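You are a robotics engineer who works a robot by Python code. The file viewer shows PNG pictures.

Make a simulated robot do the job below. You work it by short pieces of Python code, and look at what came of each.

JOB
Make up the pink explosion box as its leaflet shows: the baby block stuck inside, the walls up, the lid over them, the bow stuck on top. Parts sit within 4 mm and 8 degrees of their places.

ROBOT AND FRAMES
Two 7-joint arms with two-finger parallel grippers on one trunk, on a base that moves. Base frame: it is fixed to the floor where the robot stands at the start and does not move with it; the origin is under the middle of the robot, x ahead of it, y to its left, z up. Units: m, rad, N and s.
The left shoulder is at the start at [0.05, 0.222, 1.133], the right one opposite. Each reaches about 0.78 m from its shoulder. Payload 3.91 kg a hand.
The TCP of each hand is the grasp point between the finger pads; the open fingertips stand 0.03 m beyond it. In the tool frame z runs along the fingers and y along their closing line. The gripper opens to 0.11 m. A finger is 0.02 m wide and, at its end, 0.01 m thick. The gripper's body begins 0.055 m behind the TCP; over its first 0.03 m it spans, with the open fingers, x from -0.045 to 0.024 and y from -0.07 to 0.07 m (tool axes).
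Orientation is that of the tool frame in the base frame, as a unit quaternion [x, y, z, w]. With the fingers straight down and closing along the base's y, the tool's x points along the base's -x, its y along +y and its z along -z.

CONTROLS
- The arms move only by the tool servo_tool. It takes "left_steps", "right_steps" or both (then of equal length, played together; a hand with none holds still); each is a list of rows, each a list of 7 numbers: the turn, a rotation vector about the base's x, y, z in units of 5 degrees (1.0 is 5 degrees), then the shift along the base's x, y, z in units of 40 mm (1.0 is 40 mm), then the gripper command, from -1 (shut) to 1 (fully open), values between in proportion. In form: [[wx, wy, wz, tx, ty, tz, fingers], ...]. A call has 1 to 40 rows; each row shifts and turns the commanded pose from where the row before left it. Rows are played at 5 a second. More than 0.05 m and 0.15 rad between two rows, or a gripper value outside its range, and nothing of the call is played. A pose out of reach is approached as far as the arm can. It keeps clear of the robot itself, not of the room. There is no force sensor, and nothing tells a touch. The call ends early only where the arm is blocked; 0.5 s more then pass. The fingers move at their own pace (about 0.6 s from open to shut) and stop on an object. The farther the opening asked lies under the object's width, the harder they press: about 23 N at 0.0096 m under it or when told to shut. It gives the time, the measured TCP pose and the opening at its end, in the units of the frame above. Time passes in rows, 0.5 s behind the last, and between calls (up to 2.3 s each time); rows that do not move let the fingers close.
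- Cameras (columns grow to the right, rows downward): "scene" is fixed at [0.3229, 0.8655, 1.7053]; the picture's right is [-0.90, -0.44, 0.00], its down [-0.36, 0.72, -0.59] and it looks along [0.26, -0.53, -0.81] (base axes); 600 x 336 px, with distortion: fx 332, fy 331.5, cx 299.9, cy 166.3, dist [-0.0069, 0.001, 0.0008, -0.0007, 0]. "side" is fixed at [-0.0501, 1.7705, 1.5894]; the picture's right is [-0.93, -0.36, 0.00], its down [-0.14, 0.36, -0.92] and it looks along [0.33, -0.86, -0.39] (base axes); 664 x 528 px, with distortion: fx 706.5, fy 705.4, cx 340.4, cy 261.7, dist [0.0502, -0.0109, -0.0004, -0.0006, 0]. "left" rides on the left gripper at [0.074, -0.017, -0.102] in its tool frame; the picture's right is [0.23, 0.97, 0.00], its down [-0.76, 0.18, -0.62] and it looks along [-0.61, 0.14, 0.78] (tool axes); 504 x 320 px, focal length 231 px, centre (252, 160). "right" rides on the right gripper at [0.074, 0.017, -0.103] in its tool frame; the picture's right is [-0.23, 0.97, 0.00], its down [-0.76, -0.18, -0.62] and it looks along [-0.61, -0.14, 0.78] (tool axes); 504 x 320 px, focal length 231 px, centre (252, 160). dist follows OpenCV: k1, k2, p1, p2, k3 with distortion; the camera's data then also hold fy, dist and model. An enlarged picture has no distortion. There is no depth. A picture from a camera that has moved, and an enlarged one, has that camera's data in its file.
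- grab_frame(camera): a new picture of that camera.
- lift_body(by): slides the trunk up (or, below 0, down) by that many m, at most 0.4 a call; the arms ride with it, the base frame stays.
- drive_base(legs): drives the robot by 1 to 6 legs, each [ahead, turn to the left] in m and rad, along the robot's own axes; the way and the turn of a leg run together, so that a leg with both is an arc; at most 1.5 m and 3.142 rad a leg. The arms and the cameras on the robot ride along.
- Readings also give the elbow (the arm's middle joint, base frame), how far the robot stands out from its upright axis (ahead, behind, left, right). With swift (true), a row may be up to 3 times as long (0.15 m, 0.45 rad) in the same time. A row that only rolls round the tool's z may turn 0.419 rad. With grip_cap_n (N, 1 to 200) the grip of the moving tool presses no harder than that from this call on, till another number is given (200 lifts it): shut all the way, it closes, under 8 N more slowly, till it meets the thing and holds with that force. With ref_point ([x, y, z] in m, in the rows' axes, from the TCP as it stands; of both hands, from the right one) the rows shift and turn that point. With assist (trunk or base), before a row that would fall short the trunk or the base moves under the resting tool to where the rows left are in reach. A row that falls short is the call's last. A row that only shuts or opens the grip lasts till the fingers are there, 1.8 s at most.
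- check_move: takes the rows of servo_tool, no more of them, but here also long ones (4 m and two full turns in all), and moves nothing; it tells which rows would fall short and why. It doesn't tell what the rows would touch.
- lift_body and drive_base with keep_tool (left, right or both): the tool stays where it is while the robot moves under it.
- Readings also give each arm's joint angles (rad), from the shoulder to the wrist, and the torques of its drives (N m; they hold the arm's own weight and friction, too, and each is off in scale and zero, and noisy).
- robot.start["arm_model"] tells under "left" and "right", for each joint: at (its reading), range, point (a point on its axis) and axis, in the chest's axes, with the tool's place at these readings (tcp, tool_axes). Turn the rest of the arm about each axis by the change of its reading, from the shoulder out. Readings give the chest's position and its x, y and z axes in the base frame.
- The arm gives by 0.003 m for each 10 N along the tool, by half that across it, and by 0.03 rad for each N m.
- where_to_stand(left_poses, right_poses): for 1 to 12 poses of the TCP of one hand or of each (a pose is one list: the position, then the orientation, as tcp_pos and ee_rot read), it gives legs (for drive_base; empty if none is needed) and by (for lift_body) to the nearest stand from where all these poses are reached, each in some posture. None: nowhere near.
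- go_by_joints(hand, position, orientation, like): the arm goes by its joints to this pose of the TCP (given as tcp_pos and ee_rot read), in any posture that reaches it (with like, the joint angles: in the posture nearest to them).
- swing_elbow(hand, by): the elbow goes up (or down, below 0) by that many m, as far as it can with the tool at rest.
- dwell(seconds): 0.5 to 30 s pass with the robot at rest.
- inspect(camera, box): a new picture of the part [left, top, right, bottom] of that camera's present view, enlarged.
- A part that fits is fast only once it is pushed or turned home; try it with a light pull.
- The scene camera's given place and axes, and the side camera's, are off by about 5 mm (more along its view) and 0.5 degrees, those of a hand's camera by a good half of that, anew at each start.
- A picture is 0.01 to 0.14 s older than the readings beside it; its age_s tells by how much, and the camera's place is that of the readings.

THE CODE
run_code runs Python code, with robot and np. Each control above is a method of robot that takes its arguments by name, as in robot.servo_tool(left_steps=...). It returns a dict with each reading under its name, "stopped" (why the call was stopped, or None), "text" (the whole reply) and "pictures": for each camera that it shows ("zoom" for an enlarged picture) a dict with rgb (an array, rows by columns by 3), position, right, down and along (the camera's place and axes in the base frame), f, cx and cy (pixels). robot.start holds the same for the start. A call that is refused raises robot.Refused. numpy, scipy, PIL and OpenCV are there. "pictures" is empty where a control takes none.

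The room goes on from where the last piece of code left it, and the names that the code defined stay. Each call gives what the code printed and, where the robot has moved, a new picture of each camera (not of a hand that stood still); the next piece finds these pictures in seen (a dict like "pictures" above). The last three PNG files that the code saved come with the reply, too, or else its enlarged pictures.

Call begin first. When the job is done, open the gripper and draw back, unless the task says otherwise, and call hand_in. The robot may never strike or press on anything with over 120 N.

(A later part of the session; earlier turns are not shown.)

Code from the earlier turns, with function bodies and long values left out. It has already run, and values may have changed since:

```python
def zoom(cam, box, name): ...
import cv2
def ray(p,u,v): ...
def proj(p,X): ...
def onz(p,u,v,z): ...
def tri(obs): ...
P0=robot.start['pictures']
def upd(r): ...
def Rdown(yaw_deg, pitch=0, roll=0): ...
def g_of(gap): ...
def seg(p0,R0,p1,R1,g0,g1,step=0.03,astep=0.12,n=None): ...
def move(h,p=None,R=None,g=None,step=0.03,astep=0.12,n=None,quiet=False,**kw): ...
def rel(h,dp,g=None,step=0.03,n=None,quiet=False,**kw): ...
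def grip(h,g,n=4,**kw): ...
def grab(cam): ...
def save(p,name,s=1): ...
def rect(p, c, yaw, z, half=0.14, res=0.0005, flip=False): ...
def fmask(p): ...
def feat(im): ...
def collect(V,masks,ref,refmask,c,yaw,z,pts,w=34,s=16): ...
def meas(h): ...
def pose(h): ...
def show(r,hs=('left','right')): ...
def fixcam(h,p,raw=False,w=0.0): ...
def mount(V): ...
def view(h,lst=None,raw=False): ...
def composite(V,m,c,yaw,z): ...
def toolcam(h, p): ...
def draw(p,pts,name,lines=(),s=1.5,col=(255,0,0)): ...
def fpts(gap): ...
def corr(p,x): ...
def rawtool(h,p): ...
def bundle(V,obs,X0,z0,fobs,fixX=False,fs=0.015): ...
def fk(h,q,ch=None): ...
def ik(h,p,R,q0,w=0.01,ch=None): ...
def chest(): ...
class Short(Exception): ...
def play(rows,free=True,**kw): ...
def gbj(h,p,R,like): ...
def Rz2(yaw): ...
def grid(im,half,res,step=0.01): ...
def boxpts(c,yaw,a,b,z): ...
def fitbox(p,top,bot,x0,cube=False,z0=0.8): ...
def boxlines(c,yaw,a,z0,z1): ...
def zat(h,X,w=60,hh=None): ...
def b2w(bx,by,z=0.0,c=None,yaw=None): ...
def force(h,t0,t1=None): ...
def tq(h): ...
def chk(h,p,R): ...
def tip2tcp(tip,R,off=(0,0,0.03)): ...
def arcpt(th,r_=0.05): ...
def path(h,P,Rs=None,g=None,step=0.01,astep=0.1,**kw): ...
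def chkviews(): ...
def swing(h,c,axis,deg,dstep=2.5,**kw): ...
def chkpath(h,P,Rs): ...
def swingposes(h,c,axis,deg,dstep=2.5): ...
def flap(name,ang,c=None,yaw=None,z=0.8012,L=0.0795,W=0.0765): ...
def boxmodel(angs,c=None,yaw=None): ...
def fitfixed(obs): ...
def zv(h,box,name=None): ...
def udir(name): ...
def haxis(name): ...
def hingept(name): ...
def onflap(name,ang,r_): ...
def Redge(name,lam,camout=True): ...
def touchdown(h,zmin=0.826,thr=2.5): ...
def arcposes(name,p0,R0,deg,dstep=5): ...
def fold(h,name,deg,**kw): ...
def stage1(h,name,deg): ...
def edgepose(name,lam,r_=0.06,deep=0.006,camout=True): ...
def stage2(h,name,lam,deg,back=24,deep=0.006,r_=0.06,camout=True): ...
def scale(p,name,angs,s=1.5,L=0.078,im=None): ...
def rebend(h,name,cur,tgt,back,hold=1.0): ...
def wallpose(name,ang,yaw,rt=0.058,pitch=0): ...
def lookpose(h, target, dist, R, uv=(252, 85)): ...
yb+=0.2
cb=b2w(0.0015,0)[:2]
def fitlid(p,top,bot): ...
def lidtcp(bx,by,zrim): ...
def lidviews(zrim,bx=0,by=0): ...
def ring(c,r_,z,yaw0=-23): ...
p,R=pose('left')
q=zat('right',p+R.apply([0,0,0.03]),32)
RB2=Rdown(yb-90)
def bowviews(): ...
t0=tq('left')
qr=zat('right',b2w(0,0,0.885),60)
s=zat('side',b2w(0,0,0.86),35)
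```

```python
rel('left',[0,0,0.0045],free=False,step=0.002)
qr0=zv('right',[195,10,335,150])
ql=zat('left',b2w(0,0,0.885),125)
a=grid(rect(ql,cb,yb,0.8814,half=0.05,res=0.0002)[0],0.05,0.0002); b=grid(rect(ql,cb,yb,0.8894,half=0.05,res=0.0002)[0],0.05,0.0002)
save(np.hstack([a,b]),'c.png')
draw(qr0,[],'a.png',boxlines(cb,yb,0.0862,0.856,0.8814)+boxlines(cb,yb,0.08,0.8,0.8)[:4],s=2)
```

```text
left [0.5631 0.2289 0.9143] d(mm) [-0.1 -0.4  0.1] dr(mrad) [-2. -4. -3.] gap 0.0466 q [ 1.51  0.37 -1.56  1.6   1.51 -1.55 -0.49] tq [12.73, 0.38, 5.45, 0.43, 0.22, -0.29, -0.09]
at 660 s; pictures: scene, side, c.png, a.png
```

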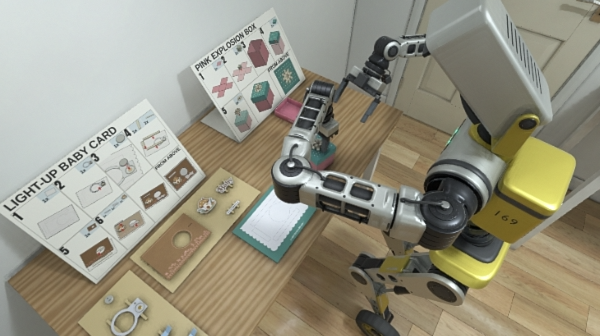

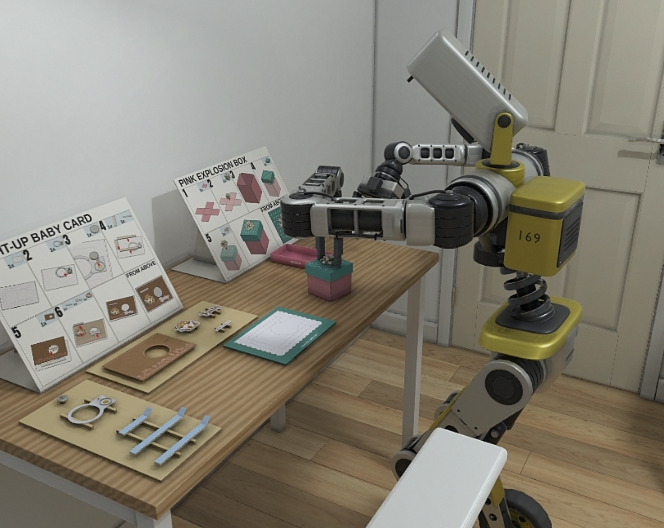

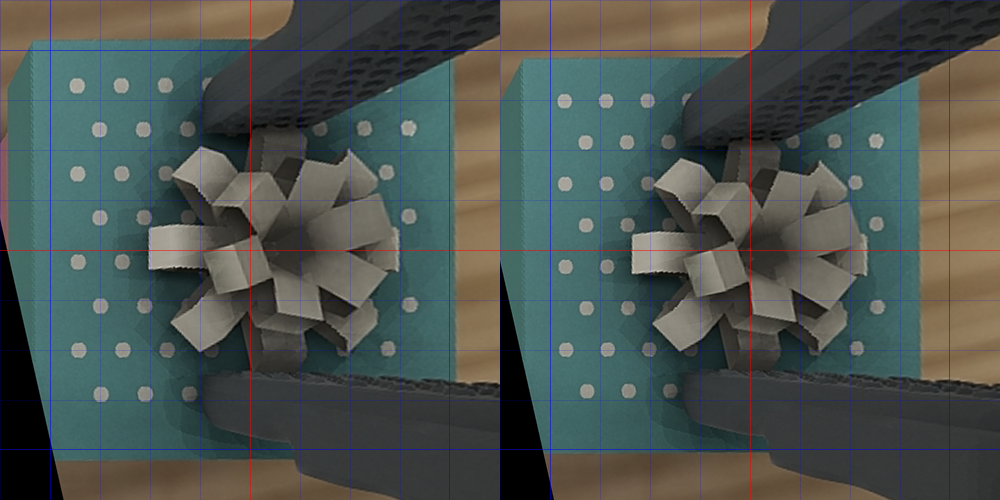

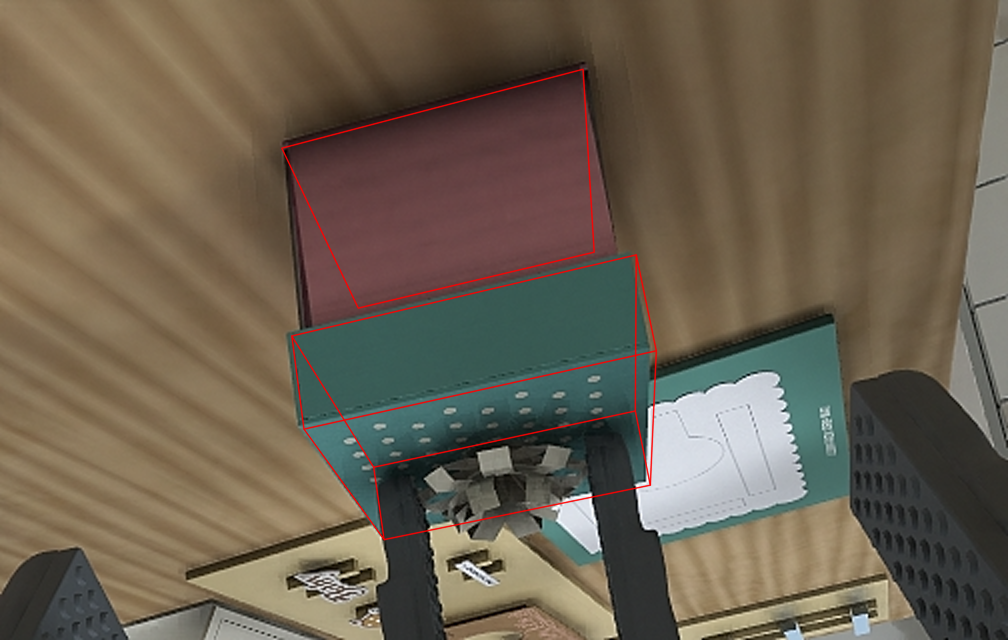

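```python
s0=zat('side',b2w(0,0,0.85),42)
rel('left',[0,0,0.005],free=False,step=0.001)
s1=zat('side',b2w(0,0,0.85),42)
t0=tq('left')
for i in range(9):
    r=rel('left',[0,0,-0.001],quiet=True,free=False); F=force('left',t0)
    print(pose('left')[0],meas('left')[0],F)
    if F[2]>8: break
robot.dwell(seconds=2)
s2=zat('side',b2w(0,0,0.85),42)
save(np.hstack([s['rgb'][:,130:560] for s in (s0,s1,s2)]),'a.png')
```

```text
left [0.5631 0.2289 0.9193] d(mm) [1.1 0.3 0.6] dr(mrad) [-1. -3. -2.] gap 0.0466 q [ 1.51  0.37 -1.56  1.6   1.52 -1.56 -0.49] tq [14.35, -0.6, 6.64, 0.6, 0.16, -0.14, -0.09]
[0.5631 0.2289 0.9183] [0.564  0.2291 0.9183] [-0.6734  0.4422  1.9723]
[0.5631 0.2289 0.9173] [0.5635 0.2297 0.9173] [-0.5968  0.2318  1.8151]
[0.5631 0.2289 0.9163] [0.5631 0.2293 0.9178] [-0.1895  0.2383  1.1737]
[0.5631 0.2289 0.9153] [0.5627 0.23   0.9151] [-0.4147  0.7394  2.5371]
[0.5631 0.2289 0.9143] [0.5627 0.23   0.9151] [-0.8344  0.8617  4.0891]
[0.5631 0.2289 0.9133] [0.5626 0.2299 0.915 ] [-0.9239  0.8979  6.3959]
[0.5631 0.2289 0.9123] [0.5626 0.2297 0.9149] [-1.0479  1.2215  8.234 ]
at 666 s; pictures: scene, side, a.png
```

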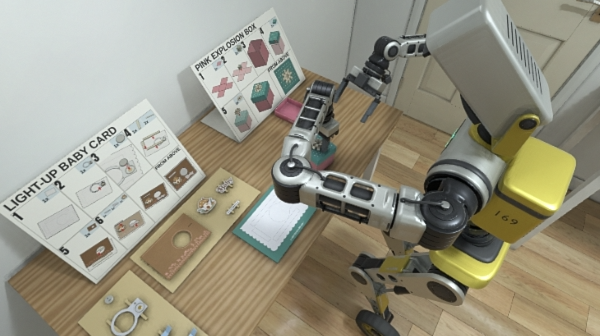

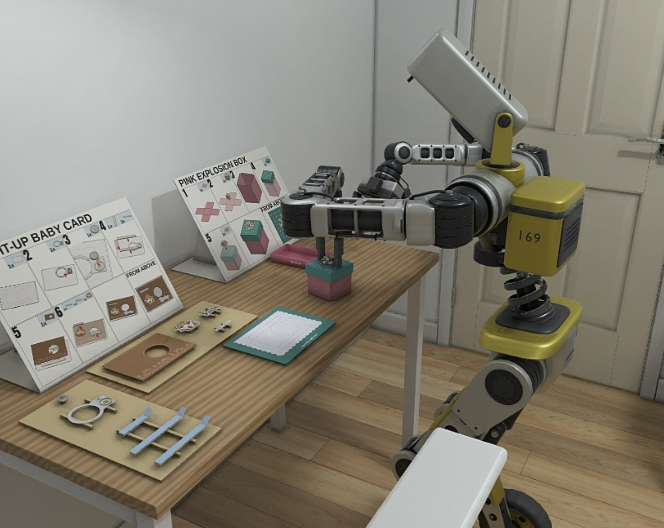

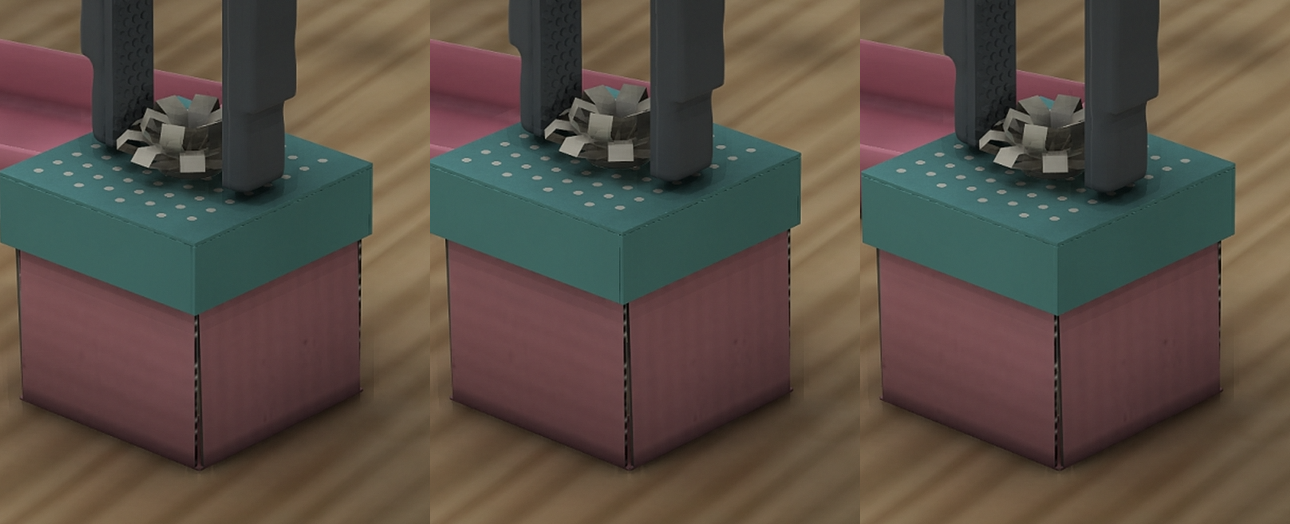

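```python
rel('left',[0,0,0.0022],free=False,quiet=True)
play({'left':[[0]*6+[g_of(g)] for g in (0.047,0.054,0.062,0.07,0.07)]},free=False)
rel('left',[0,0,0.05],step=0.01)
grip('left',1)
qr0=zv('right',[195,10,335,150]); 
move('right',[0.47,-0.02,1.02],Rdown(50,20),quiet=True)
FV=[]
for R in (Rdown(yb-90,-19),Rdown(yb,-19)):
    move('left',lookpose('left',[*cb,0.8814],0.23,R),R,quiet=True); robot.dwell(seconds=0.5)
    FV.append(zat('left',[*cb,0.88],90,60))
ims=[grid(rect(p,cb,yb,0.8814,half=0.05,res=0.0002)[0],0.05,0.0002) for p in FV]
save(np.hstack(ims),'a.png')
R=Rdown(yb,35); move('left',lookpose('left',[*cb,0.85],0.24,R),R)
qn=zat('left',b2w(0,0,0.85),85,75)
def vrect(p,u,dist,half=0.055,res=0.0002):
    n=int(2*half/res); a=(np.arange(n)+0.5)*res-half; U,V=np.meshgrid(a,a)
    t=np.cross([0,0,1.],u); X=b2w(0,0,0.85)+dist*u+U[...,None]*t-V[...,None]*np.array([0,0,1.])
    uv=proj(p,X).astype(np.float32); return grid(cv2.remap(p['rgb'],uv[...,0]-0.5,uv[...,1]-0.5,cv2.INTER_CUBIC),half,res)
save(np.hstack([vrect(qn,udir('-x'),0.0415),vrect(qr0,udir('-y'),0.0415)]),'b.png')
```

```text
left [0.563  0.229  0.9647] d(mm) [-1.2  1.1  1.1] dr(mrad) [-2. -4. -2.] gap 0.07 q [ 1.58  0.37 -1.5   1.61  1.58 -1.65 -0.48] tq [13.94, -0.42, 6.47, 0.14, 0.19, -0.14, -0.09]
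left gap 0.1094
left [0.491  0.2534 0.9436] d(mm) [-0.2 -0.1 -0.7] dr(mrad) [ 0.  3. -1.] gap 0.1094 q [ 1.87  0.45 -1.97  2.34  0.96 -1.32  1.88] tq [10.49, 0.55, 5.04, 0.19, -0.47, -0.26, 0.0]
at 680 s; pictures: scene, right, left, side, a.png, b.png
```

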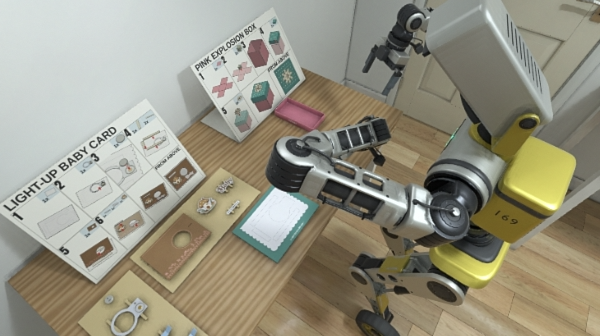

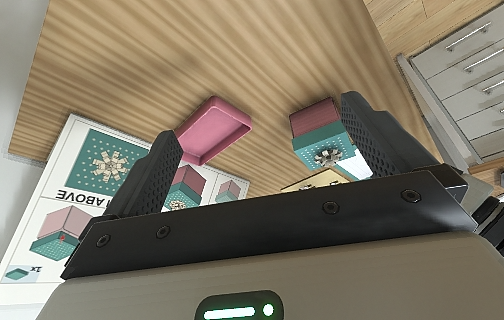

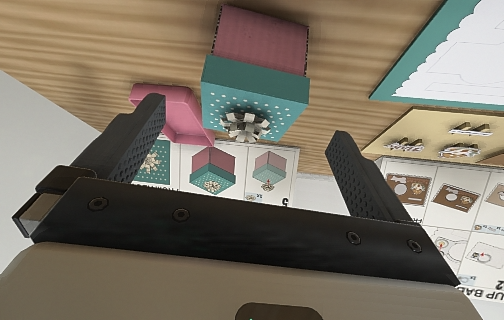

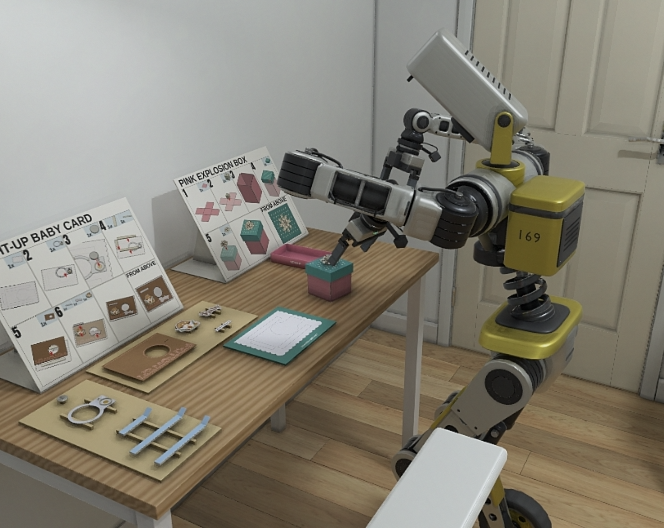

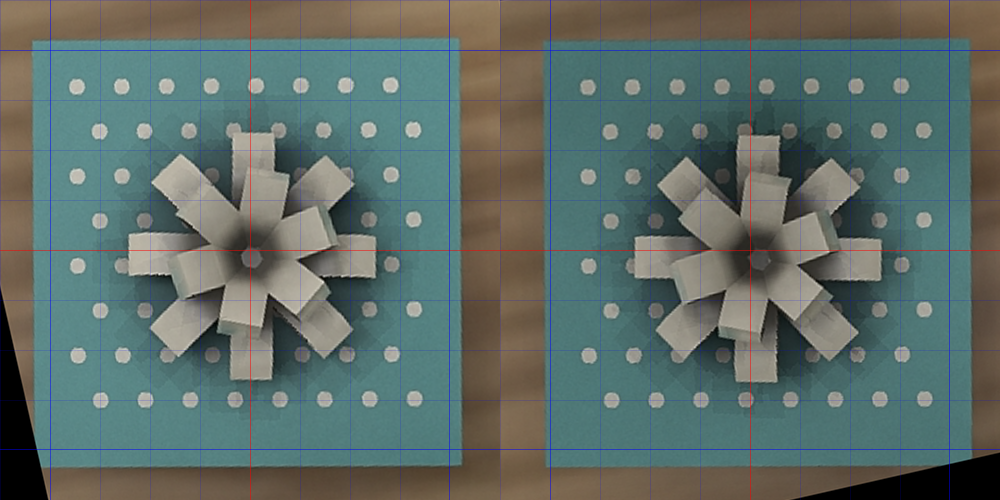

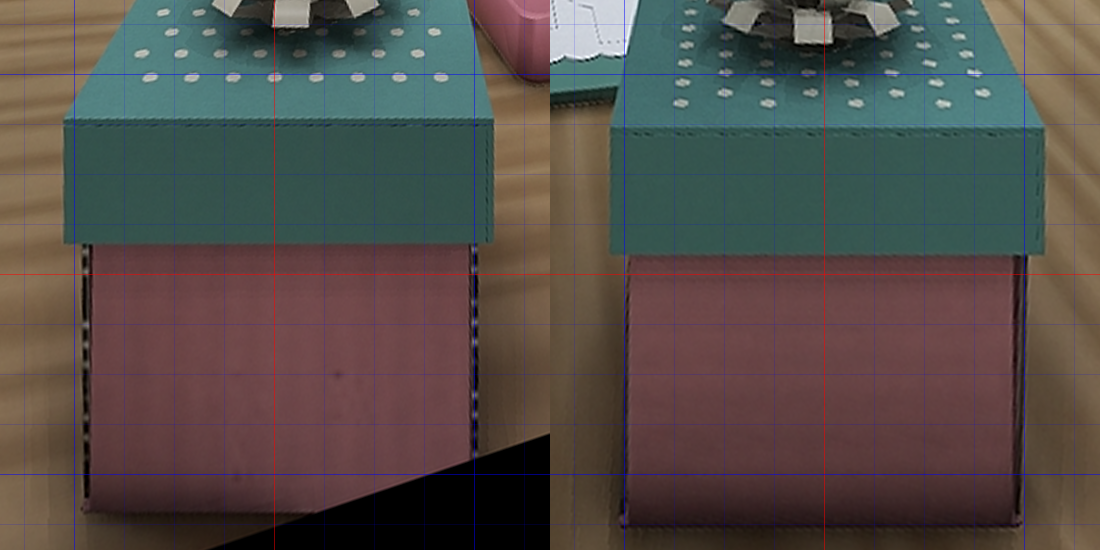

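```python
move('left',[0.48,0.30,1.03],Rdown(yb,20),quiet=True)
move('left',[0.48,0.52,1.08],Rdown(yb,0))
move('right',[0.43,-0.06,1.07],Rdown(20,0))
robot.dwell(seconds=8)
s=zv('side',[270,225,400,320],'a.png')
a=grab('side')['rgb']; save(np.hstack([P0['side']['rgb'][130:528,0:460],a[130:528,0:460]]),'b.png',1.3)
```

```text
left [0.48   0.52   1.0798] d(mm) [ 0.1 -0.4 -1.4] dr(mrad) [-2. -3. -1.] gap 0.1094 q [ 2.22  1.36 -1.72  2.19  1.96 -1.87  0.73] tq [6.56, -4.88, 4.73, -1.65, 0.14, -0.16, -0.09]
right [ 0.43   -0.0601  1.0699] d(mm) [-0.1 -1.1 -0.4] dr(mrad) [ 1.  2. -5.] gap 0.1102 q [ 1.73  1.07 -1.31  1.96  1.8  -1.91  0.38] tq [10.09, -1.08, 6.35, -1.32, -0.1, 0.02, 0.07]
at 693 s; pictures: scene, right, left, side, a.png, b.png
```

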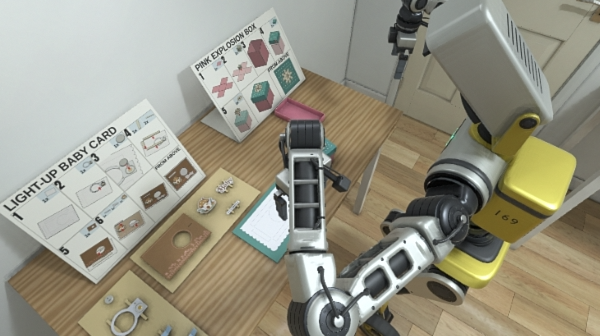

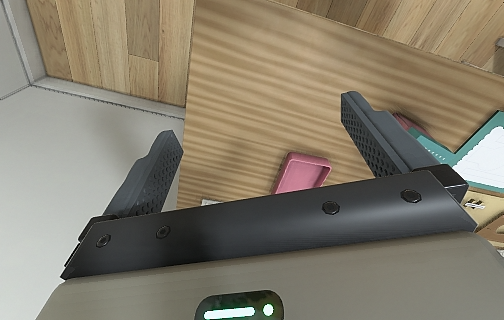

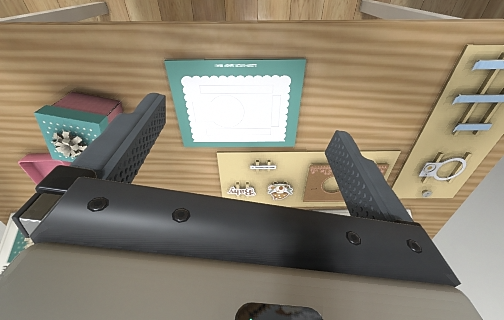

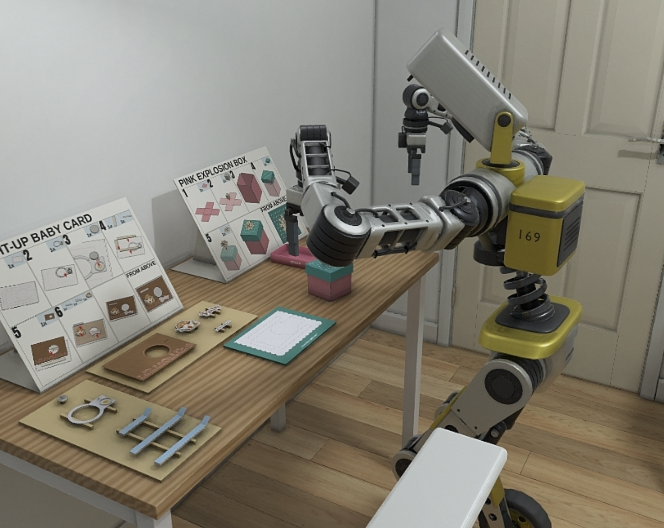

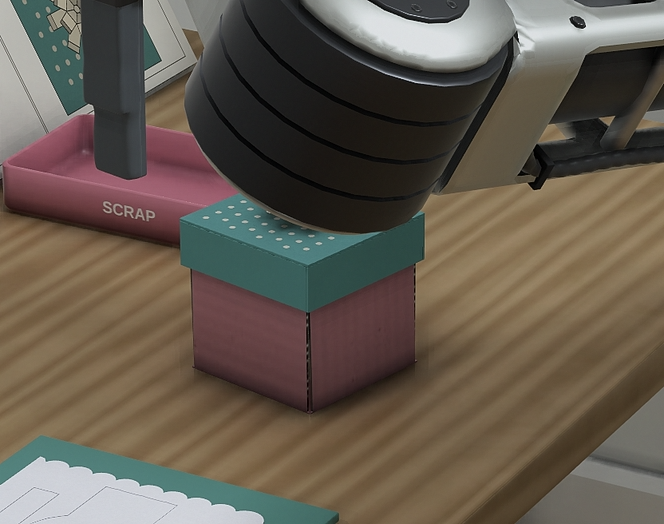

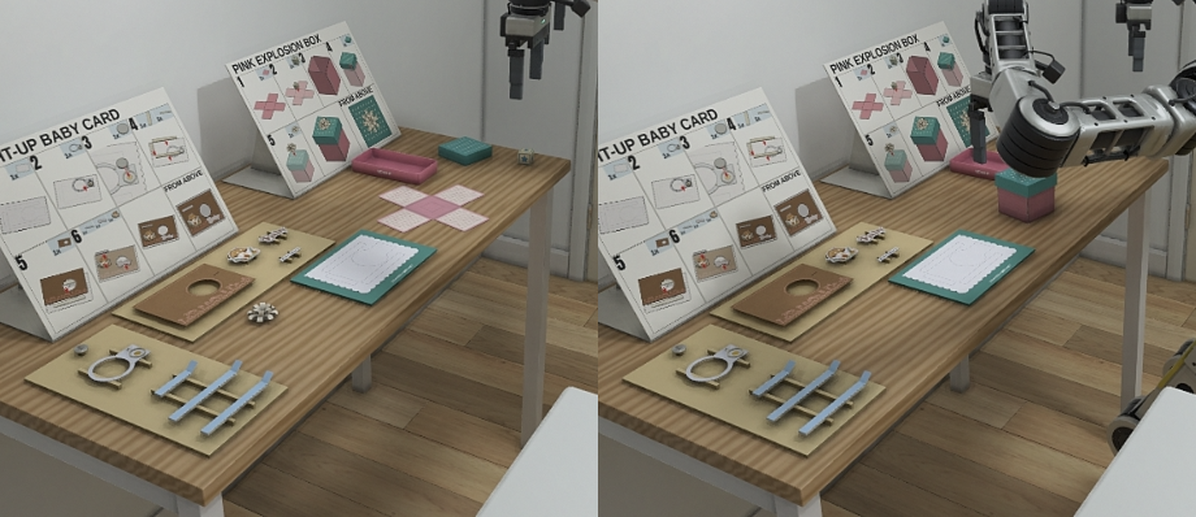

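Request:
hand_in()

```text
Handed in.
```

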